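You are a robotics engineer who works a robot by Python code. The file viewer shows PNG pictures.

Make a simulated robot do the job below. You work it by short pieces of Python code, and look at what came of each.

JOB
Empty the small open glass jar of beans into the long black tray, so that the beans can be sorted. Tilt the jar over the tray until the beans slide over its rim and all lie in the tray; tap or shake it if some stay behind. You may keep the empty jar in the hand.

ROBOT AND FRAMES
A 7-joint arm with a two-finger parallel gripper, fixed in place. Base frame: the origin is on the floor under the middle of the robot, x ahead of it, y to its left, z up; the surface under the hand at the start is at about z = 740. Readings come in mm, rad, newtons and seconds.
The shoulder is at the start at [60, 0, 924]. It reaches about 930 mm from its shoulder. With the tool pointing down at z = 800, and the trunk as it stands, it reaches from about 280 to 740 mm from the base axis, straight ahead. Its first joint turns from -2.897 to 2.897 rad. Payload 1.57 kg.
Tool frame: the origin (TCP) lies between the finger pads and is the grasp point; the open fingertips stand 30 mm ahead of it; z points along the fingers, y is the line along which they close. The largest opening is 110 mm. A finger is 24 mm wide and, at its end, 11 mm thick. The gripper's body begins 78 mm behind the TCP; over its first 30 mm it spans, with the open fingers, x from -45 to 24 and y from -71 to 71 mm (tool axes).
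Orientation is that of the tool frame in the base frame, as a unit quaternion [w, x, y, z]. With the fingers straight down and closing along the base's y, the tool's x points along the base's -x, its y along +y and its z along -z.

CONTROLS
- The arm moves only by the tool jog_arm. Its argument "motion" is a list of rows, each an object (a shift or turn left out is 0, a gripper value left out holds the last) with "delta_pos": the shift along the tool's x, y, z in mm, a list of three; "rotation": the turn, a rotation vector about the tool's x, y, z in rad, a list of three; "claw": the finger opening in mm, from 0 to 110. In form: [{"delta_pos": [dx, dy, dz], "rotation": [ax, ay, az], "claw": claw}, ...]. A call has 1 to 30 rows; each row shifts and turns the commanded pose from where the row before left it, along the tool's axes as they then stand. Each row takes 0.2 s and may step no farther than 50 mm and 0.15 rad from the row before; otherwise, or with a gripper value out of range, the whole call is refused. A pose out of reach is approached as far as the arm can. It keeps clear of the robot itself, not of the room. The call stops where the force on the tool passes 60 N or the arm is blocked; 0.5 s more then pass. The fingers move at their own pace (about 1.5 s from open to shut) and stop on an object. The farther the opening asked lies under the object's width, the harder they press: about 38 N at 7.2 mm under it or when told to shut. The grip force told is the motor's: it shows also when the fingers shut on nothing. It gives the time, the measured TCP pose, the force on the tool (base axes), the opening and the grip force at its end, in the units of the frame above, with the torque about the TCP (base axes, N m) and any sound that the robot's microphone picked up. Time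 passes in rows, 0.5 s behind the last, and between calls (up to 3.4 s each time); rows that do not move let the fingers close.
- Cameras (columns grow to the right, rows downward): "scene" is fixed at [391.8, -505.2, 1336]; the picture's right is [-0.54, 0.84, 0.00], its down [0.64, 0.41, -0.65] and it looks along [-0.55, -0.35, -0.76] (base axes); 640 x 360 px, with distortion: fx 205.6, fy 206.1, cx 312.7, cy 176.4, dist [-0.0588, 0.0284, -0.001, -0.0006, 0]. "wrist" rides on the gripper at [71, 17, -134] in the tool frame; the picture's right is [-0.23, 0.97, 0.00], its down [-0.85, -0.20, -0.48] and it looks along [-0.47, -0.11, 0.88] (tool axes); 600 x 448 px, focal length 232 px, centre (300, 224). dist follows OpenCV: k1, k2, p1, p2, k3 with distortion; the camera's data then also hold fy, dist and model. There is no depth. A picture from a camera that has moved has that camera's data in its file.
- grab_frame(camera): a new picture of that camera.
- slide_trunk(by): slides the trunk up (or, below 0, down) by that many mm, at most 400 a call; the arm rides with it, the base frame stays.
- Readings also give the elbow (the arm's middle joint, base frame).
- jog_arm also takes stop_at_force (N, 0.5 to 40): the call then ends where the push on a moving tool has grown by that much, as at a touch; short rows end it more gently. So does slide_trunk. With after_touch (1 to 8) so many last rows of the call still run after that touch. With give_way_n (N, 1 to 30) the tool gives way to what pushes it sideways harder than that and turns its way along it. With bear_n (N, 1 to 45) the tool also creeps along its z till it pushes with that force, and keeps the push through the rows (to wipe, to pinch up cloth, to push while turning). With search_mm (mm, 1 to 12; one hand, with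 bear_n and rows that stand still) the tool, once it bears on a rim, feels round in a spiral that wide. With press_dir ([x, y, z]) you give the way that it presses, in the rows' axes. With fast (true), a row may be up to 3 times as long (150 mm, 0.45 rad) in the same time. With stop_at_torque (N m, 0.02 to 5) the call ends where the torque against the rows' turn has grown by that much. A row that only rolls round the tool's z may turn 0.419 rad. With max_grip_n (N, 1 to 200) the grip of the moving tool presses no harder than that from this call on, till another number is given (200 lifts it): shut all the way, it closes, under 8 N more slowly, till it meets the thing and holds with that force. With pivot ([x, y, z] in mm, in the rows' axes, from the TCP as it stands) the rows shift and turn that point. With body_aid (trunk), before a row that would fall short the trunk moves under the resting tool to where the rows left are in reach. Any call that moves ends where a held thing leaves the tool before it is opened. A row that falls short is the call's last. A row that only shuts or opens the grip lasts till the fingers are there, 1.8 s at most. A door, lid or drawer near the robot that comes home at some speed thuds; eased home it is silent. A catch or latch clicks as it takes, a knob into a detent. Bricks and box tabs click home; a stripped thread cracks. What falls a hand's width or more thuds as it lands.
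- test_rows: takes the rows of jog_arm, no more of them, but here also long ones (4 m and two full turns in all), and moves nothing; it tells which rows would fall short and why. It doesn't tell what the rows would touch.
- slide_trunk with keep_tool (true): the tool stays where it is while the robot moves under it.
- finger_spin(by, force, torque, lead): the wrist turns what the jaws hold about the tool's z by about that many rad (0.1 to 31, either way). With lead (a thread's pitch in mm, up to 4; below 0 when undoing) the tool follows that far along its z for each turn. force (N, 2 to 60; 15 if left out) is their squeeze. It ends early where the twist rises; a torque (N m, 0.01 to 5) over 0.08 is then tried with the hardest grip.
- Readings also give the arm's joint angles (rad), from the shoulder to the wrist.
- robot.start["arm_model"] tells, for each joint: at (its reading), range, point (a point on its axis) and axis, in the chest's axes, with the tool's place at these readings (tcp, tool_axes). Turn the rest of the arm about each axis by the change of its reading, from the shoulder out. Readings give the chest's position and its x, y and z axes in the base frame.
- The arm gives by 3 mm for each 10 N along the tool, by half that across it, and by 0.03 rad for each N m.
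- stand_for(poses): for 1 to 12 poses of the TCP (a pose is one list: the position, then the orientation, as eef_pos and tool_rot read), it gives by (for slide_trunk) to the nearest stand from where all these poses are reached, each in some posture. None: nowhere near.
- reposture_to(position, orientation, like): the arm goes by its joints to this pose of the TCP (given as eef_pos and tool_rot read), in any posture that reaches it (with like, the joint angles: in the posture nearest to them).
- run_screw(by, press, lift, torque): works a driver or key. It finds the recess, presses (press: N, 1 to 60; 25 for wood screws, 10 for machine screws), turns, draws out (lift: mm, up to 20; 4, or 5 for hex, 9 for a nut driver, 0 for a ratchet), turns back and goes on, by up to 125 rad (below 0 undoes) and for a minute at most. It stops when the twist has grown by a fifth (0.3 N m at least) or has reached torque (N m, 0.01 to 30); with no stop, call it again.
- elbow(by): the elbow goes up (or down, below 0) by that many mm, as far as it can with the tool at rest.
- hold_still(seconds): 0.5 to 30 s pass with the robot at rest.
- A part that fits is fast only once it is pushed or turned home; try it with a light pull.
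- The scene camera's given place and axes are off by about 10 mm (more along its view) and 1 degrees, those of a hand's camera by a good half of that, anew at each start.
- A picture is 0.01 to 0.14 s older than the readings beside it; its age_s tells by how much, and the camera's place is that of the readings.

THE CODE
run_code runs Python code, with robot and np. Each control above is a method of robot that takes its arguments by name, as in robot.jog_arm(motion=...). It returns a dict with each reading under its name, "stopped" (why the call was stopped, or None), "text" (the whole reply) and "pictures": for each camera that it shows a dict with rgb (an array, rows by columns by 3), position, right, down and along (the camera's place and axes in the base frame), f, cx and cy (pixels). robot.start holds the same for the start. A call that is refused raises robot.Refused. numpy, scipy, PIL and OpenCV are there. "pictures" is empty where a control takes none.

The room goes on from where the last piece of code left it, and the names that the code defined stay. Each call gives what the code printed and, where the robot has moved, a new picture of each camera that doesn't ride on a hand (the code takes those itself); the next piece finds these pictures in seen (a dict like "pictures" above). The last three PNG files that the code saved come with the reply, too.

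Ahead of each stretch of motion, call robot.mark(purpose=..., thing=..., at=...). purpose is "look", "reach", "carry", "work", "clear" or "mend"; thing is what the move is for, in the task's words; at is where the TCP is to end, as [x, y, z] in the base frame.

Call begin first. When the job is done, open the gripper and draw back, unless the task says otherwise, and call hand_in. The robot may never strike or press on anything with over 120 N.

Request:
begin()

```text
The code runs in /workdir/runs/start0.
clock: 0.0
eef_pos: [107.3, -371.6, 1118.1]
tool_rot: [0.0, 0.001, 1.0, 0.0]
ft_force: [0.2, 0.8, 0.0]
ft_torque: [0.01, 0.0, 0.0]
opening: 110.0
grip_force: 0.1
joint angles: [1.443, -0.122, 0.169, 1.274, 0.0, 1.822, -1.443]
elbow: [61.8, -21.5, 1231.6]
trunk travel left (down, up): [-331.0, 259.0]
chest position: [-0.5, -0.1, 924.1]
chest axes: [[1.0, -0.0004, 0.0], [0.0004, 1.0, 0.0], [0.0, 0.0, 1.0]]
at 0 s; pictures: scene
```

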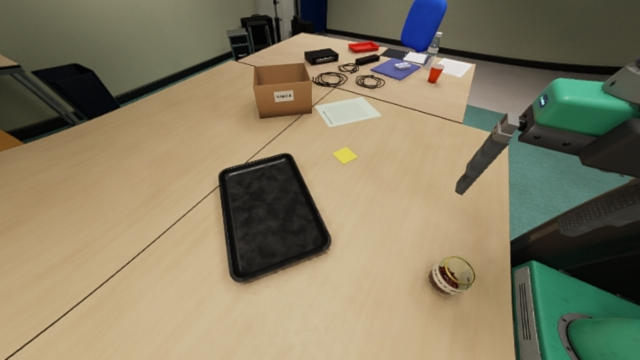

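```python
from PIL import Image
import cv2, json
print(robot.start.keys())
print(robot.start['arm_model'])
s=robot.grab_frame(camera='scene'); w=robot.grab_frame(camera='wrist')
print(s['text']); print(w['text'])
S=s['pictures']['scene']; W=w['pictures']['wrist']
for P in (S,W):
    print({k:v for k,v in P.items() if k!='rgb'})
Image.fromarray(S['rgb']).resize((1280,720),Image.LANCZOS).save('s0.png')
Image.fromarray(W['rgb']).resize((1200,896),Image.LANCZOS).save('w0.png')
Image.fromarray(S['rgb'][240:310,415:495]).resize((960,840),Image.BICUBIC).save('s0j.png')
```

```text
dict_keys(['stopped', 'text', 'clock', 'eef_pos', 'tool_rot', 'ft_force', 'ft_torque', 'opening', 'grip_force', 'joint angles', 'elbow', 'trunk travel left (down, up)', 'chest position', 'chest axes', 'pictures', 'arm_model'])
{'at': [1.44339, -0.122, 0.1693, 1.27322, -0.00035, 1.82143, -1.44269], 'range': [[-2.86234, 2.86234], [-1.46608, 2.05949], [-0.45379, 1.65806], [0.03491, 2.56563], [-1.46608, 1.46608], [-2.00713, 2.00713], [-3.00197, 3.00197]], 'point': [[60.0, 0.0, -164.0], [60.0, 0.0, 0.1], [57.6, 18.9, 155.3], [63.3, -25.2, 309.8], [98.2, -297.5, 418.3], [107.7, -371.8, 437.4], [107.7, -371.8, 367.4]], 'axis': [[0.0, 0.0, -1.0], [0.9919, 0.1271, 0.0], [0.9919, 0.1271, 0.0], [0.9919, 0.1271, 0.0], [0.0314, -0.2457, -0.9688], [0.9918, 0.1274, -0.0001], [-0.0002, 0.0002, -1.0]], 'slides': [False, False, False, False, False, False, False], 'tcp': [107.7, -371.7, 194.4], 'tool_axes': [[-1.0, 0.0004, 0.0002], [0.0004, 1.0, 0.0002], [-0.0002, 0.0002, -1.0]]}
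taken
taken
{'position': array([ 391.8, -505.2, 1336. ]), 'right': array([-0.5406,  0.8413,  0.    ]), 'down': array([ 0.6404,  0.4115, -0.6485]), 'along': array([-0.5456, -0.3506, -0.7612]), 'f': 205.6, 'cx': 312.7, 'cy': 176.4, 'fy': 206.1, 'dist': array([-0.0588,  0.0284, -0.001 , -0.0006,  0.    ]), 'model': 'radial', 'age_s': 0.116}
{'position': array([  37. , -355.8, 1251.8]), 'right': array([ 0.2286,  0.9736, -0.0014]), 'down': array([ 0.8548, -0.2   ,  0.4789]), 'along': array([ 0.4659, -0.1107, -0.8779]), 'f': 231.9, 'cx': 300.0, 'cy': 224.0, 'age_s': 0.111}
at 0 s; pictures: s0.png, w0.png, s0j.png
```

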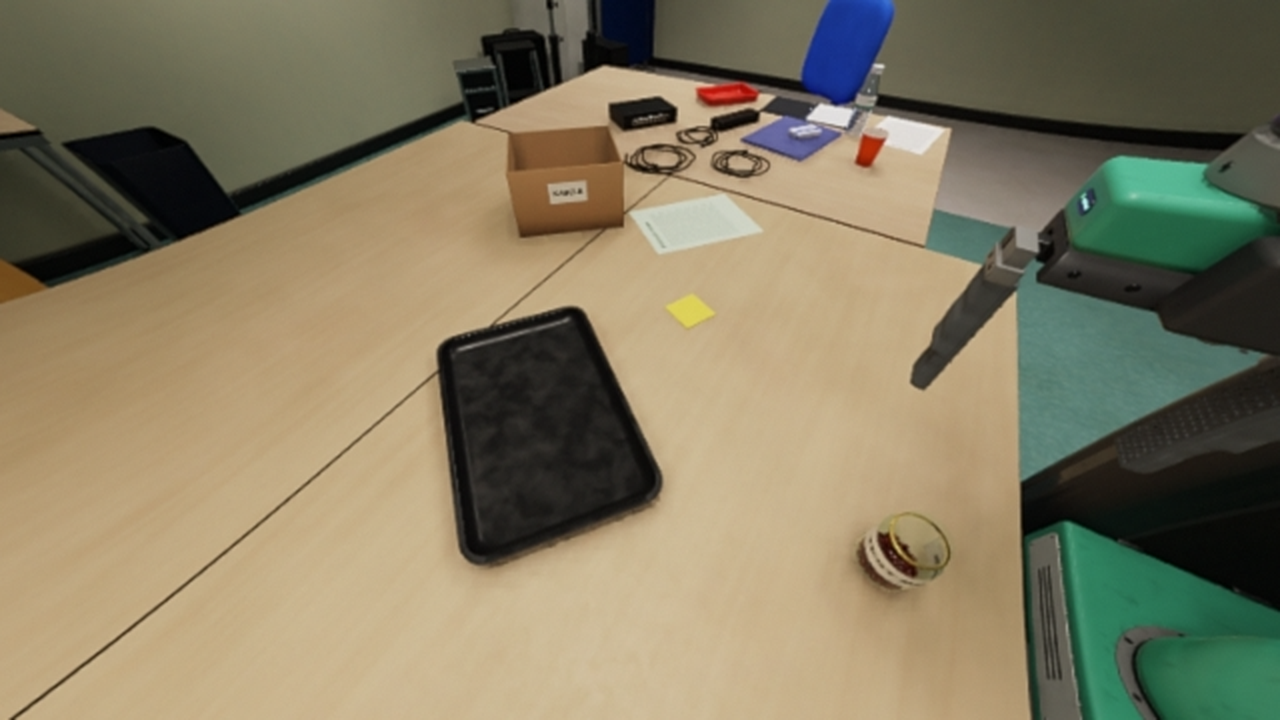

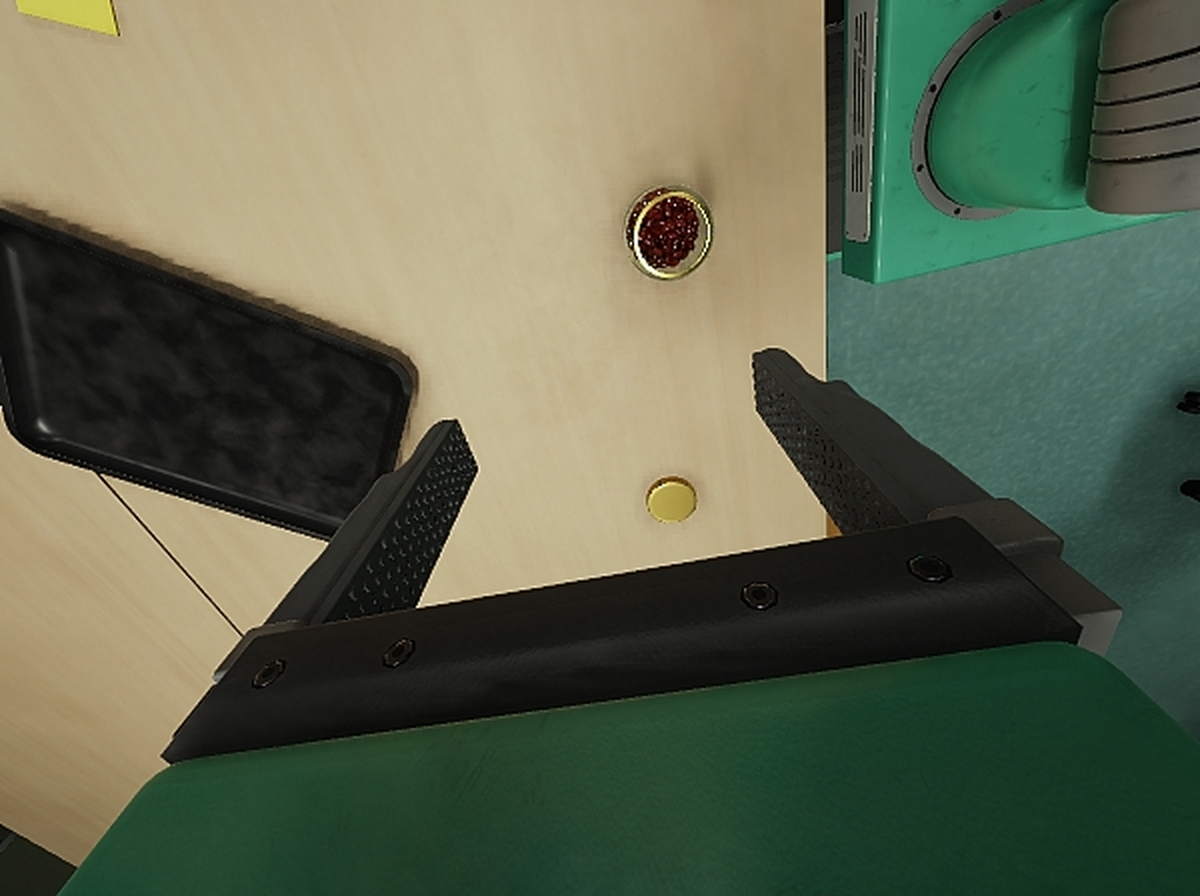

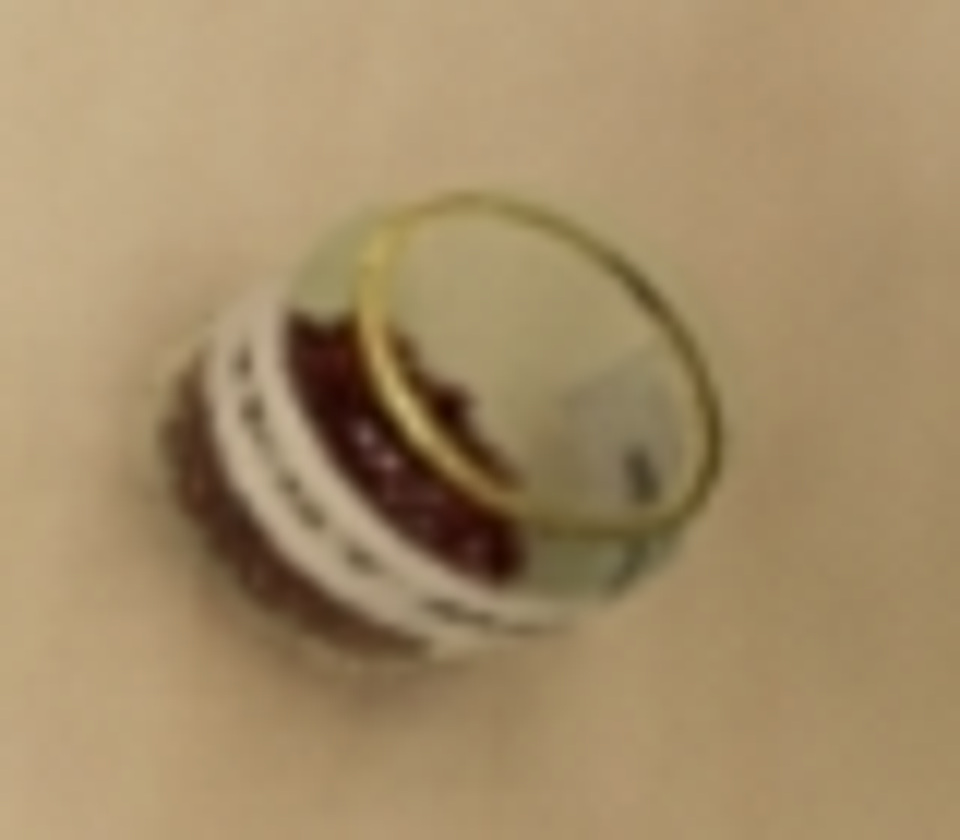

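```python
from scipy.spatial.transform import Rotation as Rot
from scipy.optimize import least_squares
def Kof(P): return np.array([[P['f'],0,P['cx']],[0,P.get('fy',P['f']),P['cy']],[0,0,1.]])
def Rof(P): return np.array([P['right'],P['down'],P['along']],float)
def ray(P,u,v):
    d=P.get('dist',None)
    x=cv2.undistortPoints(np.array([[[u,v]]],float),Kof(P),None if d is None else np.array(d,float))[0,0]
    r=Rof(P).T@np.array([x[0],x[1],1]); return r/np.linalg.norm(r)
def onz(P,u,v,z):
    r=ray(P,u,v); p=np.array(P['position'],float); return p+r*(z-p[2])/r[2]
def proj(P,X):
    X=np.atleast_2d(X).astype(float); c=(X-np.array(P['position']))@Rof(P).T
    d=P.get('dist',None)
    return cv2.projectPoints(c,np.zeros(3),np.zeros(3),Kof(P),np.zeros(5) if d is None else np.array(d,float))[0][:,0]
def tri(P1,uv1,P2,uv2):
    a,b=ray(P1,*uv1),ray(P2,*uv2);p,q=np.array(P1['position']),np.array(P2['position'])
    t=np.linalg.lstsq(np.c_[a,-b],q-p,rcond=None)[0]
    return (p+t[0]*a+q+t[1]*b)/2, np.linalg.norm(p+t[0]*a-q-t[1]*b)
np.set_printoptions(precision=3,suppress=True)
print('rim',tri(S,(415+540/12-.5,240+365/12-.5),W,(335.5,117)))
print('note corner',tri(S,(357,156),W,(59,17)), tri(S,(344,164),W,(59,17)))
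for n,uv in dict(a=(219,172),b=(291,152),c=(333,245),d=(234,284)).items(): print(n,onz(S,*uv,760))
for uv in [(209,178),(5,222),(0,102)]: print(onz(W,*uv,760))
print('lid',onz(W,335.5,250,750))
print('edge',onz(W,413,10,740),onz(W,413,260,740),onz(S,509,150,740),onz(S,514,350,740))
Image.fromarray(W['rgb'][80:150,300:370]).resize((980,980),Image.BICUBIC).save('w0j.png')
Image.fromarray(S['rgb'][140:300,200:350]).resize((900,960),Image.BICUBIC).save('s0t.png')
Image.fromarray(W['rgb'][80:290,0:230]).resize((1150,1050),Image.BICUBIC).save('w0t.png')
```

```text
rim (array([  82.371, -295.829,  829.602]), np.float64(21.294610211582103))
note corner (array([-133.854, -657.596,  832.896]), np.float64(2.6708094619465794)) (array([-165.97, -715.82,  741.6 ]), np.float64(17.306279279530482))
a [  152.617 -1080.788   760.   ]
b [ -83.213 -916.136  760.   ]
c [ 165.489 -580.983  760.   ]
d [ 395.627 -744.322  760.   ]
[ 141.514 -584.961  760.   ]
[  130.709 -1108.651   760.   ]
[ -84.87  -907.311  760.   ]
lid [ 400.213 -346.111  750.   ]
edge [ -44.983 -143.301  740.   ] [ 488.823 -144.098  740.   ] [-633.207 -130.451  740.   ] [ 150.242 -123.773  740.   ]
at 0 s; pictures: w0j.png, s0t.png, w0t.png
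```

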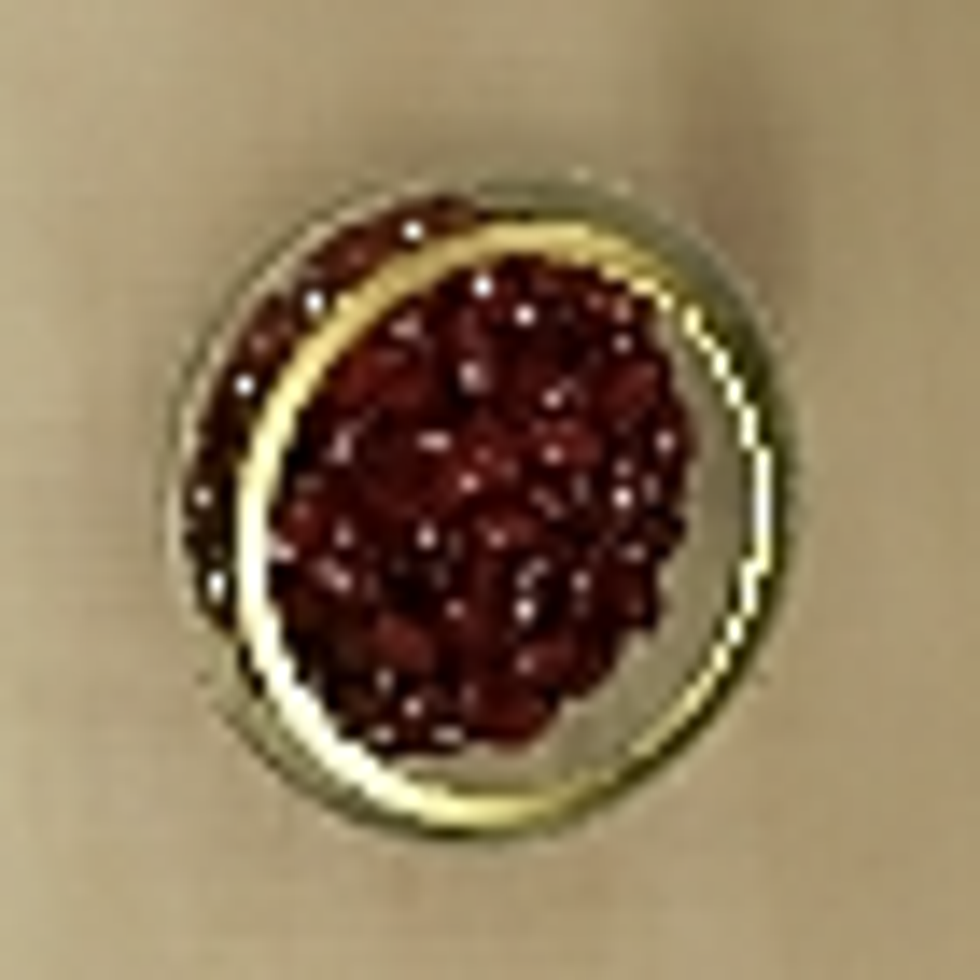

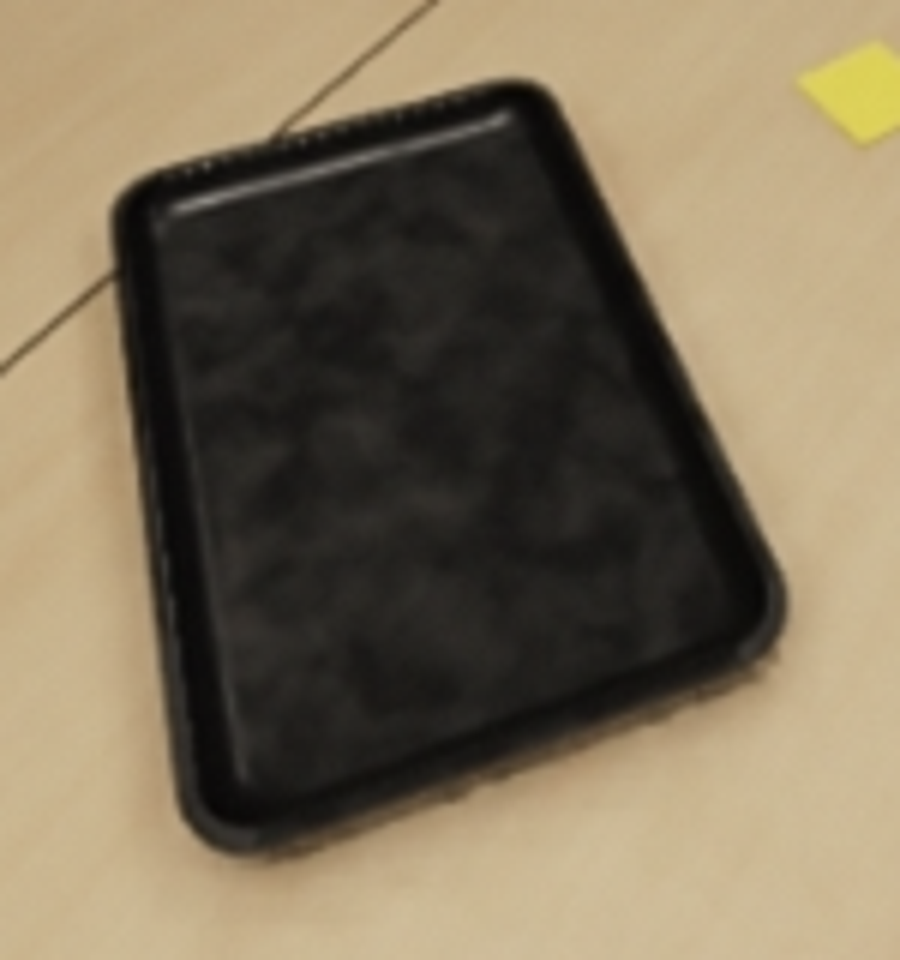

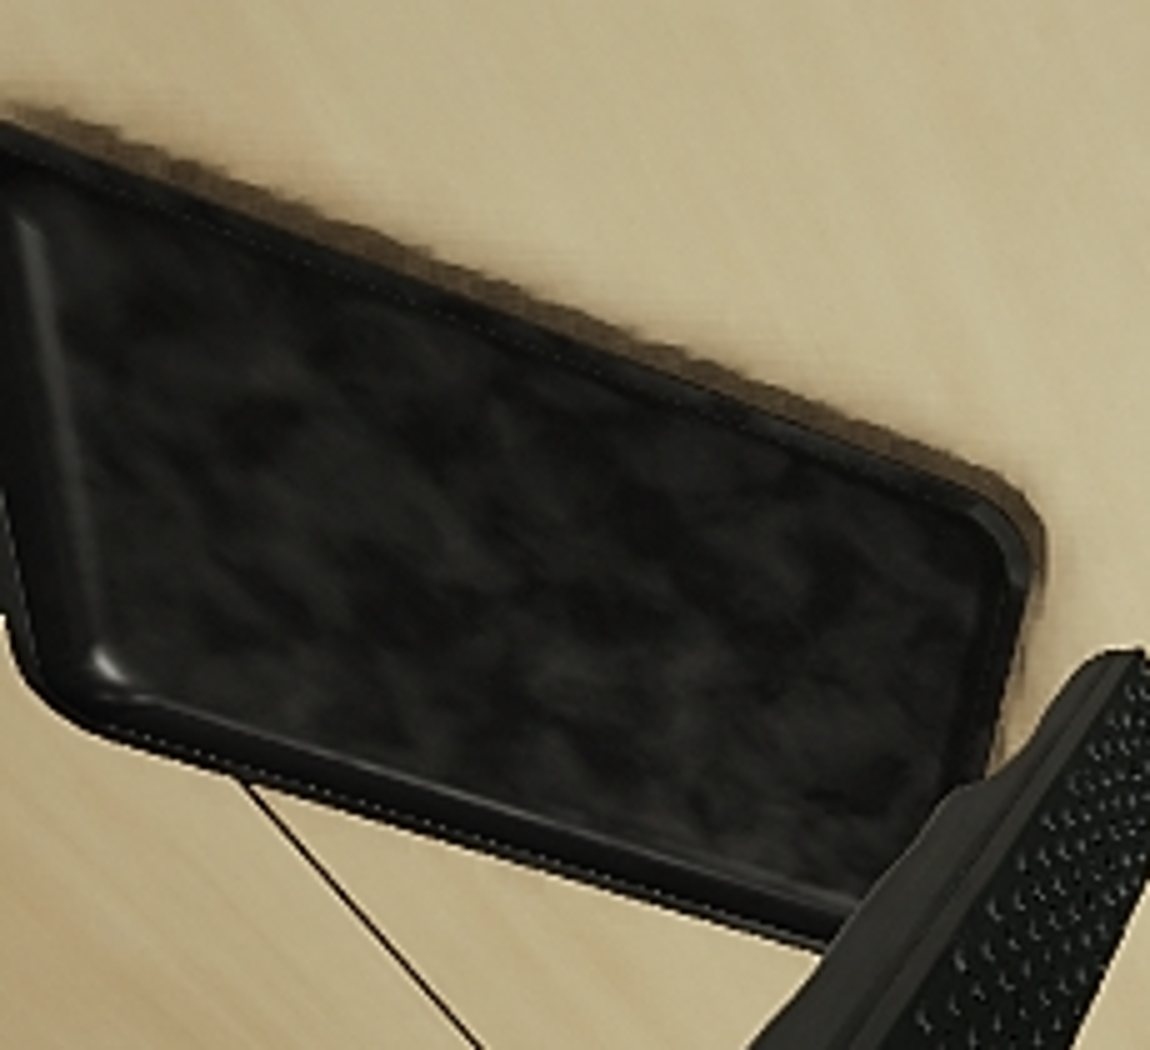

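```python
# rim points
sp=np.array([(470,198),(400,220),(365,290),(385,380),(440,460),(520,510),(610,533),(690,505),(717,430),(690,350),(630,275),(550,220)])/12+[415-.5,240-.5]
wp=np.array([(540,237),(420,265),(310,360),(255,490),(262,630),(330,750),(480,812),(620,775),(735,640),(765,500),(735,370),(650,280)])/14+[300-.5,80-.5]
def fitc(X):
    A=np.c_[2*X[:,0],2*X[:,1],np.ones(len(X))]; b=(X[:,:2]**2).sum(1); c=np.linalg.lstsq(A,b,rcond=None)[0]
    r=np.sqrt(c[2]+c[0]**2+c[1]**2); return c[:2],r,np.std(np.linalg.norm(X[:,:2]-c[:2],axis=1))
for z in (800,810,820,830,840):
    print(z,fitc(np.array([onz(S,*p,z) for p in sp])),fitc(np.array([onz(W,*p,z) for p in wp])))
def circ(c,r,z,n=60):
    t=np.linspace(0,2*np.pi,n); return np.c_[c[0]+r*np.cos(t),c[1]+r*np.sin(t),np.full(n,z)]
def overlay(P,box,sc,curves,fn):
    x0,y0,x1,y1=box
    im=np.array(Image.fromarray(P['rgb'][y0:y1,x0:x1]).resize(((x1-x0)*sc,(y1-y0)*sc),Image.BICUBIC))
    for X,col in curves:
        uv=((proj(P,X)-[x0,y0]+.5)*sc).astype(np.int32); cv2.polylines(im,[uv],False,col,1,cv2.LINE_AA)
    Image.fromarray(im).save(fn)
z=820;c,r,_=fitc(np.array([onz(S,*p,z) for p in sp]))
overlay(S,(415,240,495,310),12,[(circ(c,r,z),(255,0,0)),(circ(c,37,740),(0,0,255)),(circ(c,37,800),(0,255,0)),(circ(c,37,770),(0,255,255))],'o1.png')
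def Rg(head,th,camup=True):
    h=np.radians(head);t=np.radians(th)
    F=np.array([np.cos(h),np.sin(h),0]);U=np.array([0,0,1.])
    z=np.cos(t)*F-np.sin(t)*U; x=np.sin(t)*F+np.cos(t)*U
    if not camup:x=-x
    return np.c_[x,np.cross(z,x),z]
def q(R): a=Rot.from_matrix(R).as_quat(); return [float(a[3]),float(a[0]),float(a[1]),float(a[2])]
def Rq(qq): return Rot.from_quat([qq[1],qq[2],qq[3],qq[0]]).as_matrix()
for head in (-90,-45,0,45,90,135,180,-135):
    for th in (15,25,35,45):
        r_=robot.stand_for(poses=[[80,-297,785]+q(Rg(head,th))])
        print(head,th,r_['text'][:150])
```

```text
800 (array([  67.35 , -273.676]), np.float64(33.80729606671887), np.float64(0.47673590862217086)) (array([  82.235, -301.978]), np.float64(32.81962663224128), np.float64(0.2674085978396244))
810 (array([  73.403, -277.995]), np.float64(33.176562931146194), np.float64(0.4678415819686353)) (array([  81.234, -303.169]), np.float64(32.09320727340139), np.float64(0.26148985950762393))
820 (array([  79.457, -282.315]), np.float64(32.54582979557174), np.float64(0.4589472553151063)) (array([  80.233, -304.361]), np.float64(31.366787914565197), np.float64(0.2555711211756321))
830 (array([  85.51 , -286.634]), np.float64(31.91509666000018), np.float64(0.4500529286615927)) (array([  79.232, -305.552]), np.float64(30.64036855573106), np.float64(0.24965238284362834))
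840 (array([  91.563, -290.954]), np.float64(31.284363524425878), np.float64(0.4411586020081132)) (array([  78.23 , -306.743]), np.float64(29.913949196893295), np.float64(0.24373364451163151))
-90 15 by: -300.0
-90 25 by: None
-90 35 by: None
-90 45 by: None
-45 15 by: None
-45 25 by: None
-45 35 by: None
-45 45 by: None
0 15 by: None
0 25 by: 100.0
0 35 by: 0.0
0 45 by: 0.0
45 15 by: None
45 25 by: 200.0
45 35 by: 100.0
45 45 by: 0.0
90 15 by: 100.0
90 25 by: 0.0
90 35 by: 0.0
90 45 by: 0.0
135 15 by: None
135 25 by: None
135 35 by: 100.0
135 45 by: 0.0
180 15 by: 100.0
180 25 by: 0.0
180 35 by: 0.0
180 45 by: 0.0
-135 15 by: 0.0
-135 25 by: 0.0
-135 35 by: 0.0
-135 45 by: 0.0
at 0 s; pictures: scene, o1.png
```

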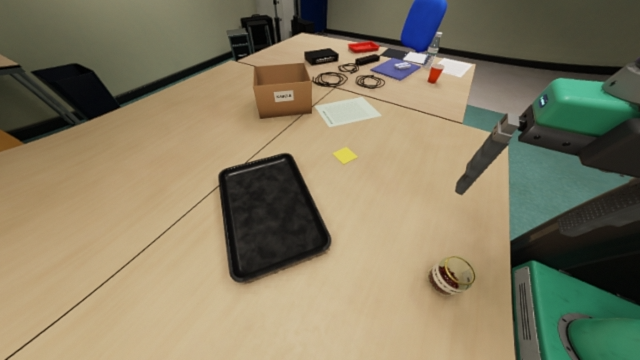

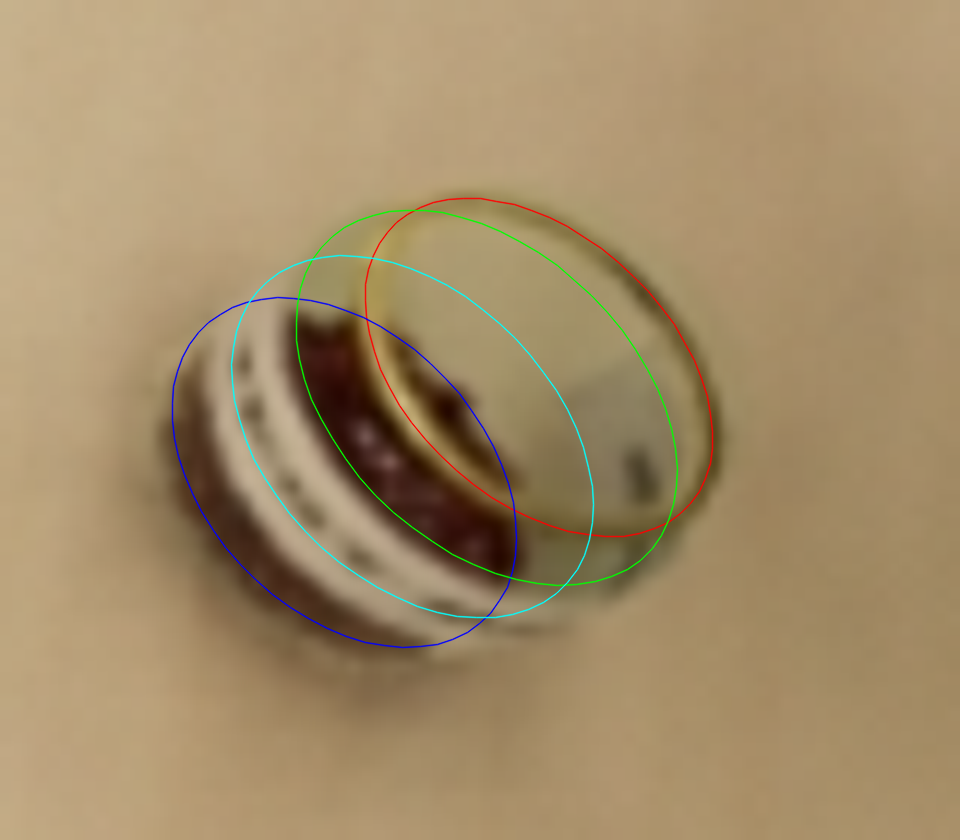

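```python
AM=robot.start['arm_model']
q0=np.array(AM['at']);RG=np.array(AM['range']);PT=np.array(AM['point']);AX=np.array(AM['axis']);AX/=np.linalg.norm(AX,axis=1)[:,None]
T0=np.array(AM['tcp']);R0=np.array(AM['tool_axes']).T
def fk(qq,cz=924.1):
    R=np.eye(3);t=np.zeros(3);pts=[]
    for i in range(7):
        pts.append(R@PT[i]+t)
        Ri=Rot.from_rotvec(AX[i]*(qq[i]-q0[i])).as_matrix()
        t=t+R@(PT[i]-Ri@PT[i]);R=R@Ri
    o=np.array([-.5,-.1,cz])
    return R@T0+t+o,R@R0,np.array(pts)+o
def ik(p,R,qi,cz=924.1,w=3):
    def f(x):
        a,b,_=fk(x,cz); return np.r_[a-p,300*Rot.from_matrix(b@R.T).as_rotvec(),w*(x-qi)]
    r=least_squares(f,np.clip(qi,RG[:,0]+1e-3,RG[:,1]-1e-3),bounds=(RG[:,0],RG[:,1]))
    return r.x,np.linalg.norm(r.fun[:6])
def rows_from(p,R,path):
    rows=[]
    for it in path:
        p2,R2=it[0],it[1]
        row=dict(delta_pos=[float(v) for v in R.T@(p2-p)],rotation=[float(v) for v in Rot.from_matrix(R.T@R2).as_rotvec()])
        if len(it)>2 and it[2] is not None: row['claw']=float(it[2])
        rows.append(row);p,R=p2,R2
    return rows
def slerp(Ra,Rb,s): return Ra@Rot.from_rotvec(s*Rot.from_matrix(Ra.T@Rb).as_rotvec()).as_matrix()
def lin(pa,Ra,pb,Rb,n): return [(pa+(pb-pa)*s,slerp(Ra,Rb,s)) for s in np.linspace(0,1,n+1)[1:]]
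p_s=np.array(robot.start['eef_pos']);R_s=Rq(robot.start['tool_rot'])
J=np.array([80,-302,785.])
for head in (180,200,215,225,240):
  for th in (15,22,30):
    R=Rg(head,th);pre=J-R[:,2]*100+[0,0,30]
    path=lin(p_s,R_s,pre,R,14)+lin(pre,R,J,R,4)
    qq=q0.copy();me=0
    for p_,R_ in path: qq,e=ik(p_,R_,qq);me=max(me,e)
    t=robot.test_rows(motion=rows_from(p_s,R_s,path))
    print(head,th,round(me,1),qq,'\n   ',t['text'][:400])
print(t.keys())
```

```text
180 15 195.3 [ 0.914  0.909 -0.233  1.932 -1.466  2.007  1.087] 
    would fall short: row 4, 5, 6, 7, 8, 9, 10, 11, 12, 13, 14 (row 4: the arm would meet the robot's body; short by 5.0 mm and 0.017 rad; the last pose is in reach with the trunk moved by 100.0 mm; with body_aid the robot looks for a place from which the rows are in reach)
180 22 183.6 [ 0.986  0.51   0.409  1.543 -1.466  2.007  0.941] 
    would fall short: row 5, 6, 7, 8, 9, 10, 11, 12, 13, 14 (row 5: the arm would meet the robot's body; short by 18.0 mm and 0.07 rad; another posture of the arm reaches the last pose; with body_aid the robot looks for a place from which the rows are in reach)
180 30 163.7 [ 1.116 -0.094  1.304  0.963 -1.466  2.007  0.659] 
    would fall short: row 5, 6, 7, 8, 9, 10, 11, 12, 13, 14 (row 5: the arm would meet the robot's body; short by 6.0 mm and 0.017 rad; another posture of the arm reaches the last pose; with body_aid the robot looks for a place from which the rows are in reach)
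200 15 254.8 [ 0.629  0.463  0.469  1.714 -1.466  2.007  1.089] 
    would fall short: row 4, 5, 6, 7, 8, 9, 10, 11, 12, 13, 14 (row 4: the arm would meet the robot's body; short by 4.0 mm and 0.017 rad; another posture of the arm reaches the last pose; with body_aid the robot looks for a place from which the rows are in reach)
200 22 241.4 [ 1.007 -0.435  1.658  0.822 -1.466  2.007  0.44 ] 
    would fall short: row 5, 6, 7, 8, 9, 10, 11, 12, 13, 14 (row 5: the arm would meet the robot's body; short by 16.0 mm and 0.07 rad; another posture of the arm reaches the last pose; with body_aid the robot looks for a place from which the rows are in reach)
200 30 210.0 [ 1.124 -0.465  1.658  0.734 -1.466  2.007  0.246] 
    would fall short: row 6, 7, 8, 9, 10, 11, 12, 13, 14, 18 (row 6: the arm would meet the robot's body; short by 20.0 mm and 0.07 rad; another posture of the arm reaches the last pose; with body_aid the robot looks for a place from which the rows are in reach)
215 15 252.9 [ 0.386  0.361  0.428  2.254  1.323  0.58  -1.519] 
    would fall short: row 5, 6, 7, 8, 9, 10, 11, 12, 13, 14, 18 (row 5: the arm would meet the robot's body; short by 23.0 mm and 0.105 rad; another posture of the arm reaches the last pose; with body_aid the robot looks for a place from which the rows are in reach)
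215 22 265.8 [ 0.42   0.052  0.686  2.144  1.278  0.59  -1.633] 
    would fall short: row 5, 6, 7, 8, 9, 10, 11, 12, 13, 14, 18 (row 5: the arm would meet the robot's body; short by 12.0 mm and 0.052 rad; another posture of the arm reaches the last pose; with body_aid the robot looks for a place from which the rows are in reach)
215 30 240.5 [ 1.148 -0.609  1.658  0.727 -1.466  2.007 -0.081] 
    would fall short: row 6, 7, 8, 9, 10, 11, 12, 13, 14, 17, 18 (row 6: the arm would meet the robot's body; short by 19.0 mm and 0.087 rad; another posture of the arm reaches the last pose; with body_aid the robot looks for a place from which the rows are in reach)
225 15 250.7 [ 0.302  0.19   0.613  2.295  1.298  0.478 -1.482] 
    would fall short: row 5, 6, 7, 8, 9, 10, 11, 12, 13, 14, 17, 18 (row 5: the arm would meet the robot's body; short by 20.0 mm and 0.087 rad; another posture of the arm reaches the last pose; with body_aid the robot looks for a place from which the rows are in reach)
225 22 292.6 [ 1.19  -1.466  1.658  1.297 -1.466  2.007 -0.442] 
    would fall short: row 5, 6, 7, 8, 9, 10, 11, 12, 13, 14, 17, 18 (row 5: the arm would meet the robot's body; short by 8.0 mm and 0.035 rad; another posture of the arm reaches the last pose; with body_aid the robot looks for a place from which the rows are in reach)
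225 30 257.8 [ 1.166 -0.769  1.658  0.777 -1.466  2.007 -0.312] 
    would fall short: row 6, 7, 8, 9, 10, 11, 12, 13, 14, 16, 17, 18 (row 6: the arm would meet the robot's body; short by 14.0 mm and 0.07 rad; another posture of the arm reaches the last pose; with body_aid the robot looks for a place from which the rows are in reach)
240 15 332.9 [ 1.183 -1.466  1.658  1.179 -1.466  2.007 -0.704] 
    would fall short: row 5, 6, 7, 8, 9, 10, 11, 12, 13, 14, 16, 17, 18 (row 5: the arm would meet the robot's body; short by 10.0 mm and 0.052 rad; another posture of the arm reaches the last pose; with body_aid the robot looks for a place from which the rows are in reach)
240 22 304.8 [ 1.169 -1.466  1.658  1.211 -1.466  2.007 -0.683] 
    would fall short: row 6, 7, 8, 9, 10, 11, 12, 13, 14, 15, 16, 17, 18 (row 6: the arm would meet the robot's body; short by 19.0 mm and 0.105 rad; another posture of the arm reaches the last pose; with body_aid the robot looks for a place from which the rows are in reach)
240 30 274.5 [ 1.159 -1.466  1.658  1.242 -1.466  2.007 -0.67 ] 
    would fall short: row 6, 7, 8, 9, 10, 11, 12, 13, 14, 15, 16, 17, 18 (row 6: the arm would meet the robot's body; short by 4.0 mm and 0.017 rad; another posture of the arm reaches the last pose; with body_aid the robot looks for a place from which the rows are in reach)
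dict_keys(['stopped', 'text', 'would fall short', 'pictures'])
at 0 s; pictures: scene
```

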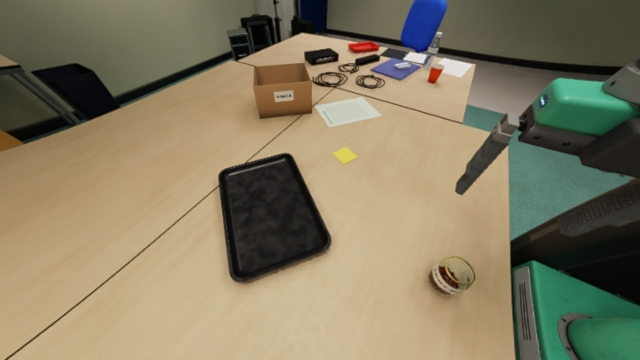

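```python
def _rod(a,t):
    K=np.array([[0,-a[2],a[1]],[a[2],0,-a[0]],[-a[1],a[0],0]]);return K
KS=[_rod(a,0) for a in AX];KS2=[K@K for K in KS];I3=np.eye(3)
def fk(qq,cz=924.1,jac=False):
    R=I3;t=np.zeros(3);pts=np.zeros((7,3));ax=np.zeros((7,3))
    for i in range(7):
        pts[i]=R@PT[i]+t;ax[i]=R@AX[i];d=qq[i]-q0[i]
        Ri=I3+np.sin(d)*KS[i]+(1-np.cos(d))*KS2[i]
        t=t+R@(PT[i]-Ri@PT[i]);R=R@Ri
    o=np.array([-.5,-.1,cz]);p=R@T0+t
    if jac: return p+o,R@R0,pts+o,np.r_[np.cross(ax,p-pts).T,ax.T]
    return p+o,R@R0,pts+o
MID=RG.mean(1);HALF=(RG[:,1]-RG[:,0])/2
def ikm(p,R,qi,cz):
    def f(x):
        a,b,pts=fk(x,cz); m=np.minimum(x-RG[:,0],RG[:,1]-x)
        return np.r_[a-p,300*Rot.from_matrix(b@R.T).as_rotvec(),3*np.maximum(0,.5-m)]
    r=least_squares(f,np.clip(qi,RG[:,0]+1e-3,RG[:,1]-1e-3),bounds=(RG[:,0],RG[:,1]),max_nfev=60)
    return r.x,np.linalg.norm(r.fun[:6]),np.minimum(r.x-RG[:,0],RG[:,1]-r.x).min()
rng=np.random.default_rng(0)
import time;t0=time.time()
for cz in (924,1100):
 for head in (0,45,90,135,180,205,225,250):
  for th in (20,35):
    R=Rg(head,th);sol=[]
    for k in range(8):
        qi=MID+HALF*rng.uniform(-.8,.8,7);qi[0]=rng.uniform(.5,2.5)
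        x,e,m=ikm(J,R,qi,cz)
        if e<1 and not any(np.abs(x-s_[0])[[0,4,5,6]].max()<.6 for s_ in sol): sol.append((x,m))
    for x,m in sol: print(cz,head,th,x.round(2),round(m,2),fk(x,cz)[2][3:6].round().astype(int).tolist())
print(time.time()-t0)
```

```text
924 0 20 [ 2.38  0.66  0.04  2.11 -1.42  0.86  1.68] 0.05 [[-103, -154, 1144], [-198, -244, 880], [-148, -302, 868]]
924 0 35 [ 2.31  0.3   0.23  2.11 -1.19  0.86  1.65] 0.27 [[-47, -116, 1189], [-163, -243, 950], [-119, -302, 924]]
924 90 20 [ 1.51  0.8   0.02  1.57  0.14  1.98 -0.11] 0.03 [[74, -251, 1113], [88, -478, 924], [80, -530, 868]]
924 90 35 [ 1.46  0.62  0.04  1.69  0.47  1.77 -0.4 ] 0.24 [[84, -215, 1152], [110, -448, 973], [80, -501, 924]]
924 180 35 [ 0.75  0.44  0.08  2.11  1.22  0.94 -1.64] 0.24 [[189, -120, 1183], [319, -240, 947], [279, -302, 924]]
924 205 35 [ 0.59 -0.05  0.59  2.12  1.15  0.7  -1.72] 0.31 [[147, -58, 1195], [287, -151, 952], [260, -218, 924]]
924 225 20 [ 0.33 -0.13  0.89  2.17  1.29  0.5  -1.63] 0.18 [[167, -37, 1167], [261, -69, 889], [241, -141, 868]]
924 225 35 [ 0.47 -0.59  1.03  2.14  1.15  0.55 -1.91] 0.32 [[71, -6, 1179], [238, -91, 951], [221, -161, 924]]
924 250 20 [ 0.13 -0.75  1.19  2.44  1.28  0.29 -1.75] 0.12 [[53, 1, 1164], [162, -13, 890], [158, -87, 868]]
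924 250 35 [ 0.44 -1.07  1.    2.52  1.03  0.31 -2.2 ] 0.04 [[-41, 47, 1158], [154, -44, 955], [148, -115, 924]]
1100 0 20 [ 2.37  1.15  0.04  1.89 -1.15  0.77  1.32] 0.32 [[-156, -211, 1190], [-196, -250, 900], [-148, -302, 868]]
1100 0 35 [ 2.28  0.55  0.69  1.7  -0.94  0.69  1.3 ] 0.53 [[-98, -183, 1249], [-160, -254, 969], [-119, -302, 924]]
1100 45 35 [ 1.98  0.9   0.32  1.5  -0.97  1.19  1.16] 0.5 [[-51, -259, 1216], [-112, -401, 965], [-61, -443, 924]]
1100 90 20 [ 1.47  1.25  0.03  1.31  0.46  1.79 -0.41] 0.22 [[91, -307, 1158], [110, -491, 927], [80, -530, 868]]
1100 90 35 [ 1.56  0.85  0.39  1.36 -0.18  1.51  0.18] 0.5 [[63, -277, 1220], [66, -462, 989], [80, -501, 924]]
1100 135 35 [ 1.09  0.92  0.33  1.44  0.97  1.27 -1.12] 0.5 [[192, -252, 1210], [268, -396, 964], [221, -443, 924]]
1100 180 20 [ 0.7   1.18  0.03  1.8   1.19  0.86 -1.37] 0.27 [[292, -195, 1181], [351, -244, 896], [308, -302, 868]]
1100 180 35 [ 0.77  0.57  0.71  1.6   0.96  0.8  -1.3 ] 0.51 [[235, -171, 1241], [315, -249, 967], [279, -302, 924]]
1100 205 20 [ 0.51  0.92  0.4   1.89  1.11  0.55 -1.25] 0.36 [[309, -139, 1197], [323, -146, 903], [287, -206, 868]]
1100 205 35 [ 0.61  0.21  1.16  1.6   0.97  0.53 -1.41] 0.5 [[217, -110, 1249], [290, -161, 968], [260, -218, 924]]
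1100 225 20 [ 0.35  0.89  0.48  2.07  1.09  0.28 -1.12] 0.37 [[325, -98, 1193], [275, -80, 902], [241, -141, 868]]
1100 225 35 [ 0.51  0.13  1.16  1.85  0.94  0.23 -1.41] 0.5 [[218, -88, 1263], [251, -107, 970], [221, -161, 924]]
1100 250 20 [ 0.15  0.58  1.16  1.91  1.17 -0.   -1.04] 0.29 [[290, -36, 1169], [183, -19, 894], [158, -87, 868]]
1100 250 35 [ 1.47  0.96  0.45  2.43 -1.47 -1.93  1.95] 0.0 [[88, -287, 1179], [72, -128, 931], [148, -115, 924]]
1100 250 35 [ 0.45  0.15  1.17  2.09  0.99 -0.24 -1.4 ] 0.47 [[225, -80, 1257], [187, -62, 965], [148, -115, 924]]
8.640868186950684
at 0 s; pictures: none, as the robot has not moved
```

```python
def Rz_(a): return Rot.from_rotvec([0,0,a]).as_matrix()
for head in (205,215,225,235):
  for th in (15,20,25):
    R=Rg(head,th);F=Rg(head,0)[:,2]
    Rp=Rg(head,th+8);pre=J-F*95+[0,0,65]
    xg,e,m=ikm(J,R,np.array([.4,-.1,.9,2.1,1.25,.5,-1.6]),924)
    xp,e2,m2=ikm(pre,Rp,xg,924)
    path=[fk(q0+(xp-q0)*s)[:2] for s in np.linspace(0,1,13)[1:]]+lin(pre,Rp,J,R,3)
    up=J+[0,-20,70];Pp=np.array([235,-805,840.]);Rt=Rg(262,20)
    path+=[(up,R)]+lin(up,R,Pp,Rt,5)+[(Pp,Rt@Rz_(a)) for a in np.linspace(0,np.pi,7)[1:]]
    t=robot.test_rows(motion=rows_from(p_s,R_s,path))
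    print(head,th,xg.round(2),round(e,1),round(m,2),xp.round(2),round(e2,1),round(m2,2),'\n    ',t['text'][:300])
print(np.array([p[0] for p in path]).round())
```

```text
205 15 [ 0.47  0.46  0.35  2.15  1.38  0.69 -1.59] 0.0 0.09 [ 0.27  0.55 -0.23  2.36  1.47  0.92 -1.78] 12.8 0.0 
     would fall short: row 16, 17 (row 16: joint 5 at its end (1 is at the shoulder); short by 19.0 mm and 0.0 rad; another posture of the arm reaches the last pose; with body_aid the robot looks for a place from which the rows are in reach)
205 20 [ 0.49  0.33  0.42  2.14  1.32  0.69 -1.61] 0.0 0.15 [ 0.29  0.42 -0.08  2.26  1.47  0.94 -1.84] 0.2 0.0 
     every row is in reach
205 25 [ 0.51  0.2   0.48  2.14  1.26  0.69 -1.64] 0.0 0.2 [ 0.32  0.22  0.14  2.16  1.41  0.95 -1.85] 0.0 0.05 
     every row is in reach
215 15 [ 0.38  0.26  0.59  2.16  1.34  0.59 -1.56] 0.0 0.12 [ 0.15  0.2   0.27  2.24  1.47  0.88 -1.79] 0.0 0.0 
     every row is in reach
215 20 [ 0.41  0.11  0.65  2.15  1.3   0.59 -1.61] 0.0 0.17 [ 0.17  0.06  0.35  2.2   1.42  0.89 -1.82] 0.0 0.04 
     every row is in reach
215 25 [ 0.44 -0.03  0.71  2.14  1.25  0.59 -1.67] 0.0 0.22 [ 0.2  -0.04  0.39  2.2   1.37  0.9  -1.84] 0.0 0.09 
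     every row is in reach
225 15 [ 0.3   0.03  0.83  2.17  1.33  0.5  -1.55] 0.0 0.14 [-0.   -0.1   0.56  2.26  1.45  0.86 -1.78] 0.0 0.02 
     every row is in reach
225 20 [ 0.33 -0.13  0.89  2.17  1.29  0.5  -1.63] 0.0 0.18 [ 0.03 -0.22  0.58  2.25  1.41  0.86 -1.82] 0.0 0.05 
     every row is in reach
225 25 [ 0.37 -0.3   0.95  2.16  1.25  0.51 -1.72] 0.0 0.22 [ 0.06 -0.33  0.61  2.24  1.38  0.87 -1.87] 0.0 0.09 
     every row is in reach
235 15 [ 0.21 -0.24  1.07  2.2   1.33  0.41 -1.57] 0.0 0.13 [-0.18 -0.39  0.74  2.34  1.45  0.86 -1.79] 0.0 0.01 
     every row is in reach
235 20 [ 0.25 -0.44  1.13  2.2   1.3   0.42 -1.7 ] 0.0 0.17 [-0.15 -0.5   0.75  2.34  1.44  0.87 -1.86] 0.0 0.03 
     every row is in reach
235 25 [ 0.3  -0.63  1.16  2.21  1.25  0.43 -1.82] 0.0 0.21 [-0.1  -0.61  0.76  2.34  1.42  0.87 -1.94] 0.0 0.05 
     every row is in reach
[[ 151. -365. 1083.]
 [ 188. -350. 1046.]
 [ 216. -330. 1009.]
 [ 235. -305.  972.]
 [ 244. -279.  937.]
 [ 243. -255.  905.]
 [ 233. -233.  878.]
 [ 216. -217.  857.]
 [ 194. -208.  843.]
 [ 171. -207.  837.]
 [ 150. -213.  839.]
 [ 135. -224.  850.]
 [ 116. -250.  828.]
 [  98. -276.  807.]
 [  80. -302.  785.]
 [  80. -322.  855.]
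 [ 111. -419.  852.]
 [ 142. -515.  849.]
 [ 173. -612.  846.]
 [ 204. -708.  843.]
 [ 235. -805.  840.]
 [ 235. -805.  840.]
 [ 235. -805.  840.]
 [ 235. -805.  840.]
 [ 235. -805.  840.]
 [ 235. -805.  840.]
 [ 235. -805.  840.]]
at 0 s; pictures: scene
```

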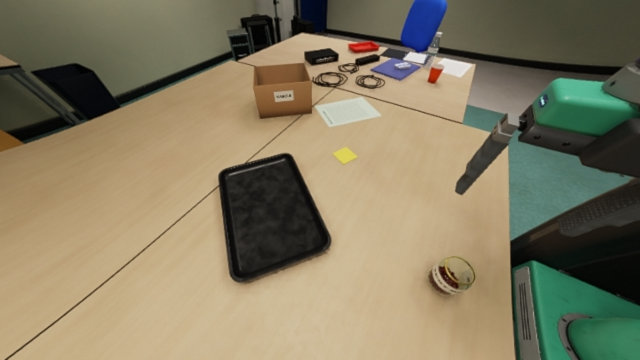

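```python
def tool2b(p,R,X): return np.array(X,float)@R.T+p
def box(x0,x1,y0,y1,z): return [[x0,y0,z],[x1,y0,z],[x1,y1,z],[x0,y1,z],[x0,y0,z]]
cur=[(tool2b(p_s,R_s,box(-45,24,-71,71,-78)),(255,0,0)),(tool2b(p_s,R_s,box(-45,24,-71,71,-108)),(255,255,0)),
(tool2b(p_s,R_s,[[0,-55,30],[0,-55,-78]]),(0,0,255)),(tool2b(p_s,R_s,[[0,55,30],[0,55,-78]]),(0,0,255)),(tool2b(p_s,R_s,[[0,0,0],[0,0,-173]]),(255,0,255)),(tool2b(p_s,R_s,[[71,17,-134],[0,0,-134]]),(255,255,255))]
overlay(S,(430,20,640,260),4,cur,'o1.png')
```

```text
at 0 s; pictures: o1.png
```

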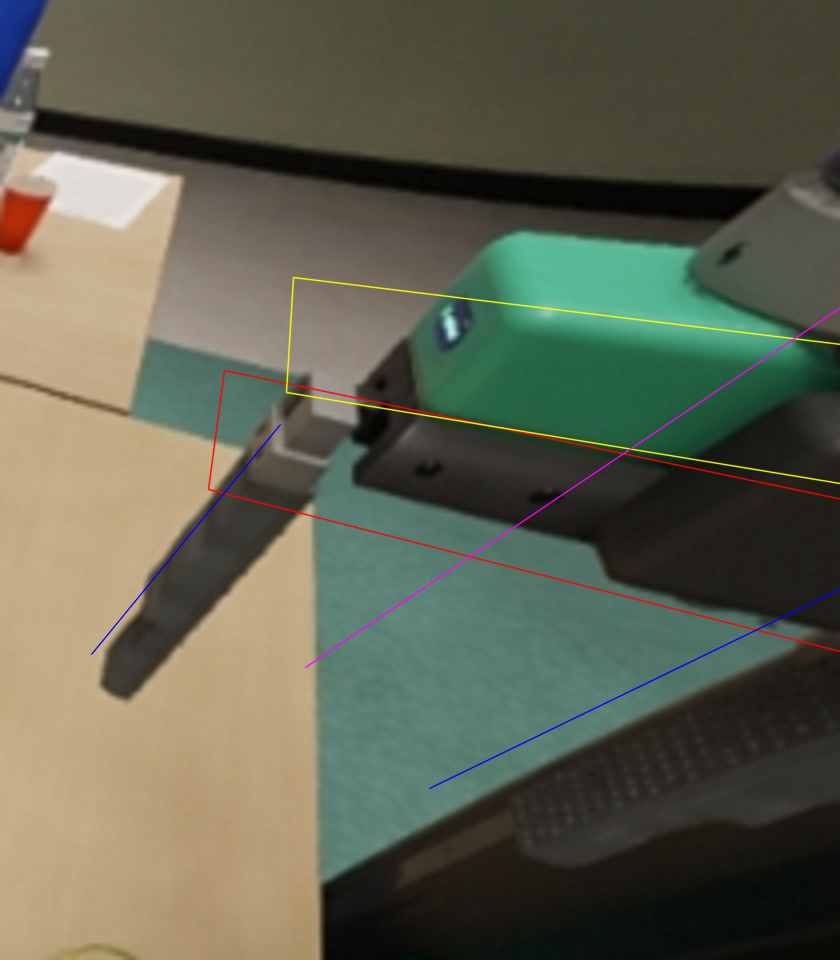

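```python
HEAD,TH=220,20
RgP=Rg(HEAD,TH);Fv=Rg(HEAD,0)[:,2]
J=np.array([80,-304,783.])
pre=J-RgP[:,2]*105
xg,e,m=ikm(J,RgP,np.array([.4,-.1,.9,2.1,1.25,.5,-1.6]),924);xp,e2,m2=ikm(pre,RgP,xg,924);print(pre,xg,m,xp,e2,m2)
def bez(P,s):
    P=[np.array(p,float) for p in P]
    while len(P)>1: P=[a+(b-a)*s for a,b in zip(P[:-1],P[1:])]
    return P[0]
def ease(n,k=3):
    v=np.minimum(1,np.minimum(np.arange(1,n+1),np.arange(n,0,-1))/k);return np.cumsum(v)/v.sum()
def stat(rows): return max(np.linalg.norm(r['delta_pos']) for r in rows),max(np.linalg.norm(r['rotation']) for r in rows)
cands={}
for name,P1,d in (('a',(150,-350,1040),60),('b',(190,-350,1030),80),('c',(230,-350,1020),100),('d',(260,-360,1020),120)):
    path=[(bez([p_s,P1,pre-RgP[:,2]*d+[0,0,20],pre],s),slerp(R_s,RgP,s)) for s in ease(20)]
    rows=rows_from(p_s,R_s,path+lin(pre,RgP,J,RgP,3));cands[name]=path
    print(name,stat(rows),robot.test_rows(motion=rows)['text'][:250])
    qq=q0.copy();L=[]
    for p_,R_ in path: qq,e=ik(p_,R_,qq);L.append(np.r_[qq,e])
    print(np.array(L)[1::3].round(2))
```

```text
[ 155.584 -240.578  818.912] [ 0.377  0.009  0.768  2.154  1.287  0.534 -1.614] 0.17912991279236468 [ 0.065  0.167  0.462  2.204  1.389  0.85  -1.647] 0.013903479747846123 0.07705399958033676
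a (np.float64(35.00000000000002), np.float64(0.07697605721093267)) would fall short: row 7, 8, 9, 10, 11, 12, 13, 14, 15, 16, 17, 18, 19, 20, 23 (row 7: the arm would meet the robot's body; short by 13.0 mm and 0.035 rad; another posture of the arm reaches the last pose; with body_aid the robot looks for a place fro
[[  1.45  -0.18   0.23   1.3   -0.33   1.78  -1.16   0.06]
 [  1.37  -0.45   0.83   1.01  -1.19   1.86  -0.34   0.05]
 [  1.2   -0.73   1.33   0.87  -1.47   2.01   0.01  14.  ]
 [  1.1   -1.01   1.66   0.87  -1.47   2.01   0.01  76.93]
 [  0.93  -0.99   1.66   1.01  -1.47   2.01   0.14 142.45]
 [  0.43  -0.3    1.05   1.51  -1.47   2.01   0.79 200.05]
 [  0.11  -0.04   0.85   1.8   -1.47   2.01   1.11 224.03]]
b (np.float64(35.00000000000002), np.float64(0.07697605721093267)) would fall short: row 7, 8, 9, 10, 11, 12, 13, 14, 15, 16, 17, 18, 19, 20, 23 (row 7: the arm would meet the robot's body; short by 18.0 mm and 0.052 rad; another posture of the arm reaches the last pose; with body_aid the robot looks for a place fro
[[  1.43  -0.18   0.24   1.3   -0.33   1.78  -1.14   0.06]
 [  1.32  -0.43   0.84   1.    -1.18   1.87  -0.3    0.05]
 [  1.13  -0.65   1.25   0.91  -1.47   2.01   0.08  14.63]
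 [  1.04  -0.97   1.66   0.85  -1.47   2.01   0.08  76.29]
 [  0.88  -0.96   1.66   1.    -1.47   2.01   0.2  139.32]
 [  0.41  -0.26   1.     1.53  -1.47   2.01   0.81 196.45]
 [  0.11  -0.04   0.85   1.8   -1.47   2.01   1.11 224.03]]
c (np.float64(35.00000000000002), np.float64(0.07697605721093267)) would fall short: row 7, 8, 9, 10, 11, 12, 13, 14, 15, 16, 17, 18, 19, 20, 23 (row 7: the arm would meet the robot's body; short by 19.0 mm and 0.07 rad; another posture of the arm reaches the last pose; with body_aid the robot looks for a place from
[[  1.41  -0.18   0.24   1.3   -0.34   1.78  -1.12   0.07]
 [  1.27  -0.41   0.84   0.99  -1.16   1.87  -0.26   0.05]
 [  1.07  -0.57   1.17   0.94  -1.47   2.01   0.15  14.6 ]
 [  0.96  -0.85   1.56   0.88  -1.47   2.01   0.17  75.55]
 [  0.83  -0.92   1.66   0.98  -1.47   2.01   0.25 136.29]
 [  0.4   -0.22   0.95   1.56  -1.47   2.01   0.83 192.87]
 [  0.11  -0.04   0.85   1.8   -1.47   2.01   1.11 224.03]]
d (np.float64(35.00000000000002), np.float64(0.07697605721093267)) would fall short: row 7, 8, 9, 10, 11, 12, 13, 14, 15, 16, 17, 18, 19, 20, 23 (row 7: the arm would meet the robot's body; short by 22.0 mm and 0.07 rad; another posture of the arm reaches the last pose; with body_aid the robot looks for a place from
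[[  1.4   -0.17   0.24   1.29  -0.34   1.78  -1.11   0.07]
 [  1.23  -0.37   0.8    0.98  -1.14   1.87  -0.24   0.05]
 [  1.02  -0.47   1.06   0.97  -1.47   2.01   0.2   14.21]
 [  0.91  -0.71   1.41   0.93  -1.47   2.01   0.24  74.33]
 [  0.77  -0.78   1.52   1.04  -1.47   2.01   0.34 133.75]
 [  0.39  -0.18   0.9    1.58  -1.47   2.01   0.84 189.63]
 [  0.11  -0.04   0.85   1.8   -1.47   2.01   1.11 224.03]]
at 0 s; pictures: scene
```

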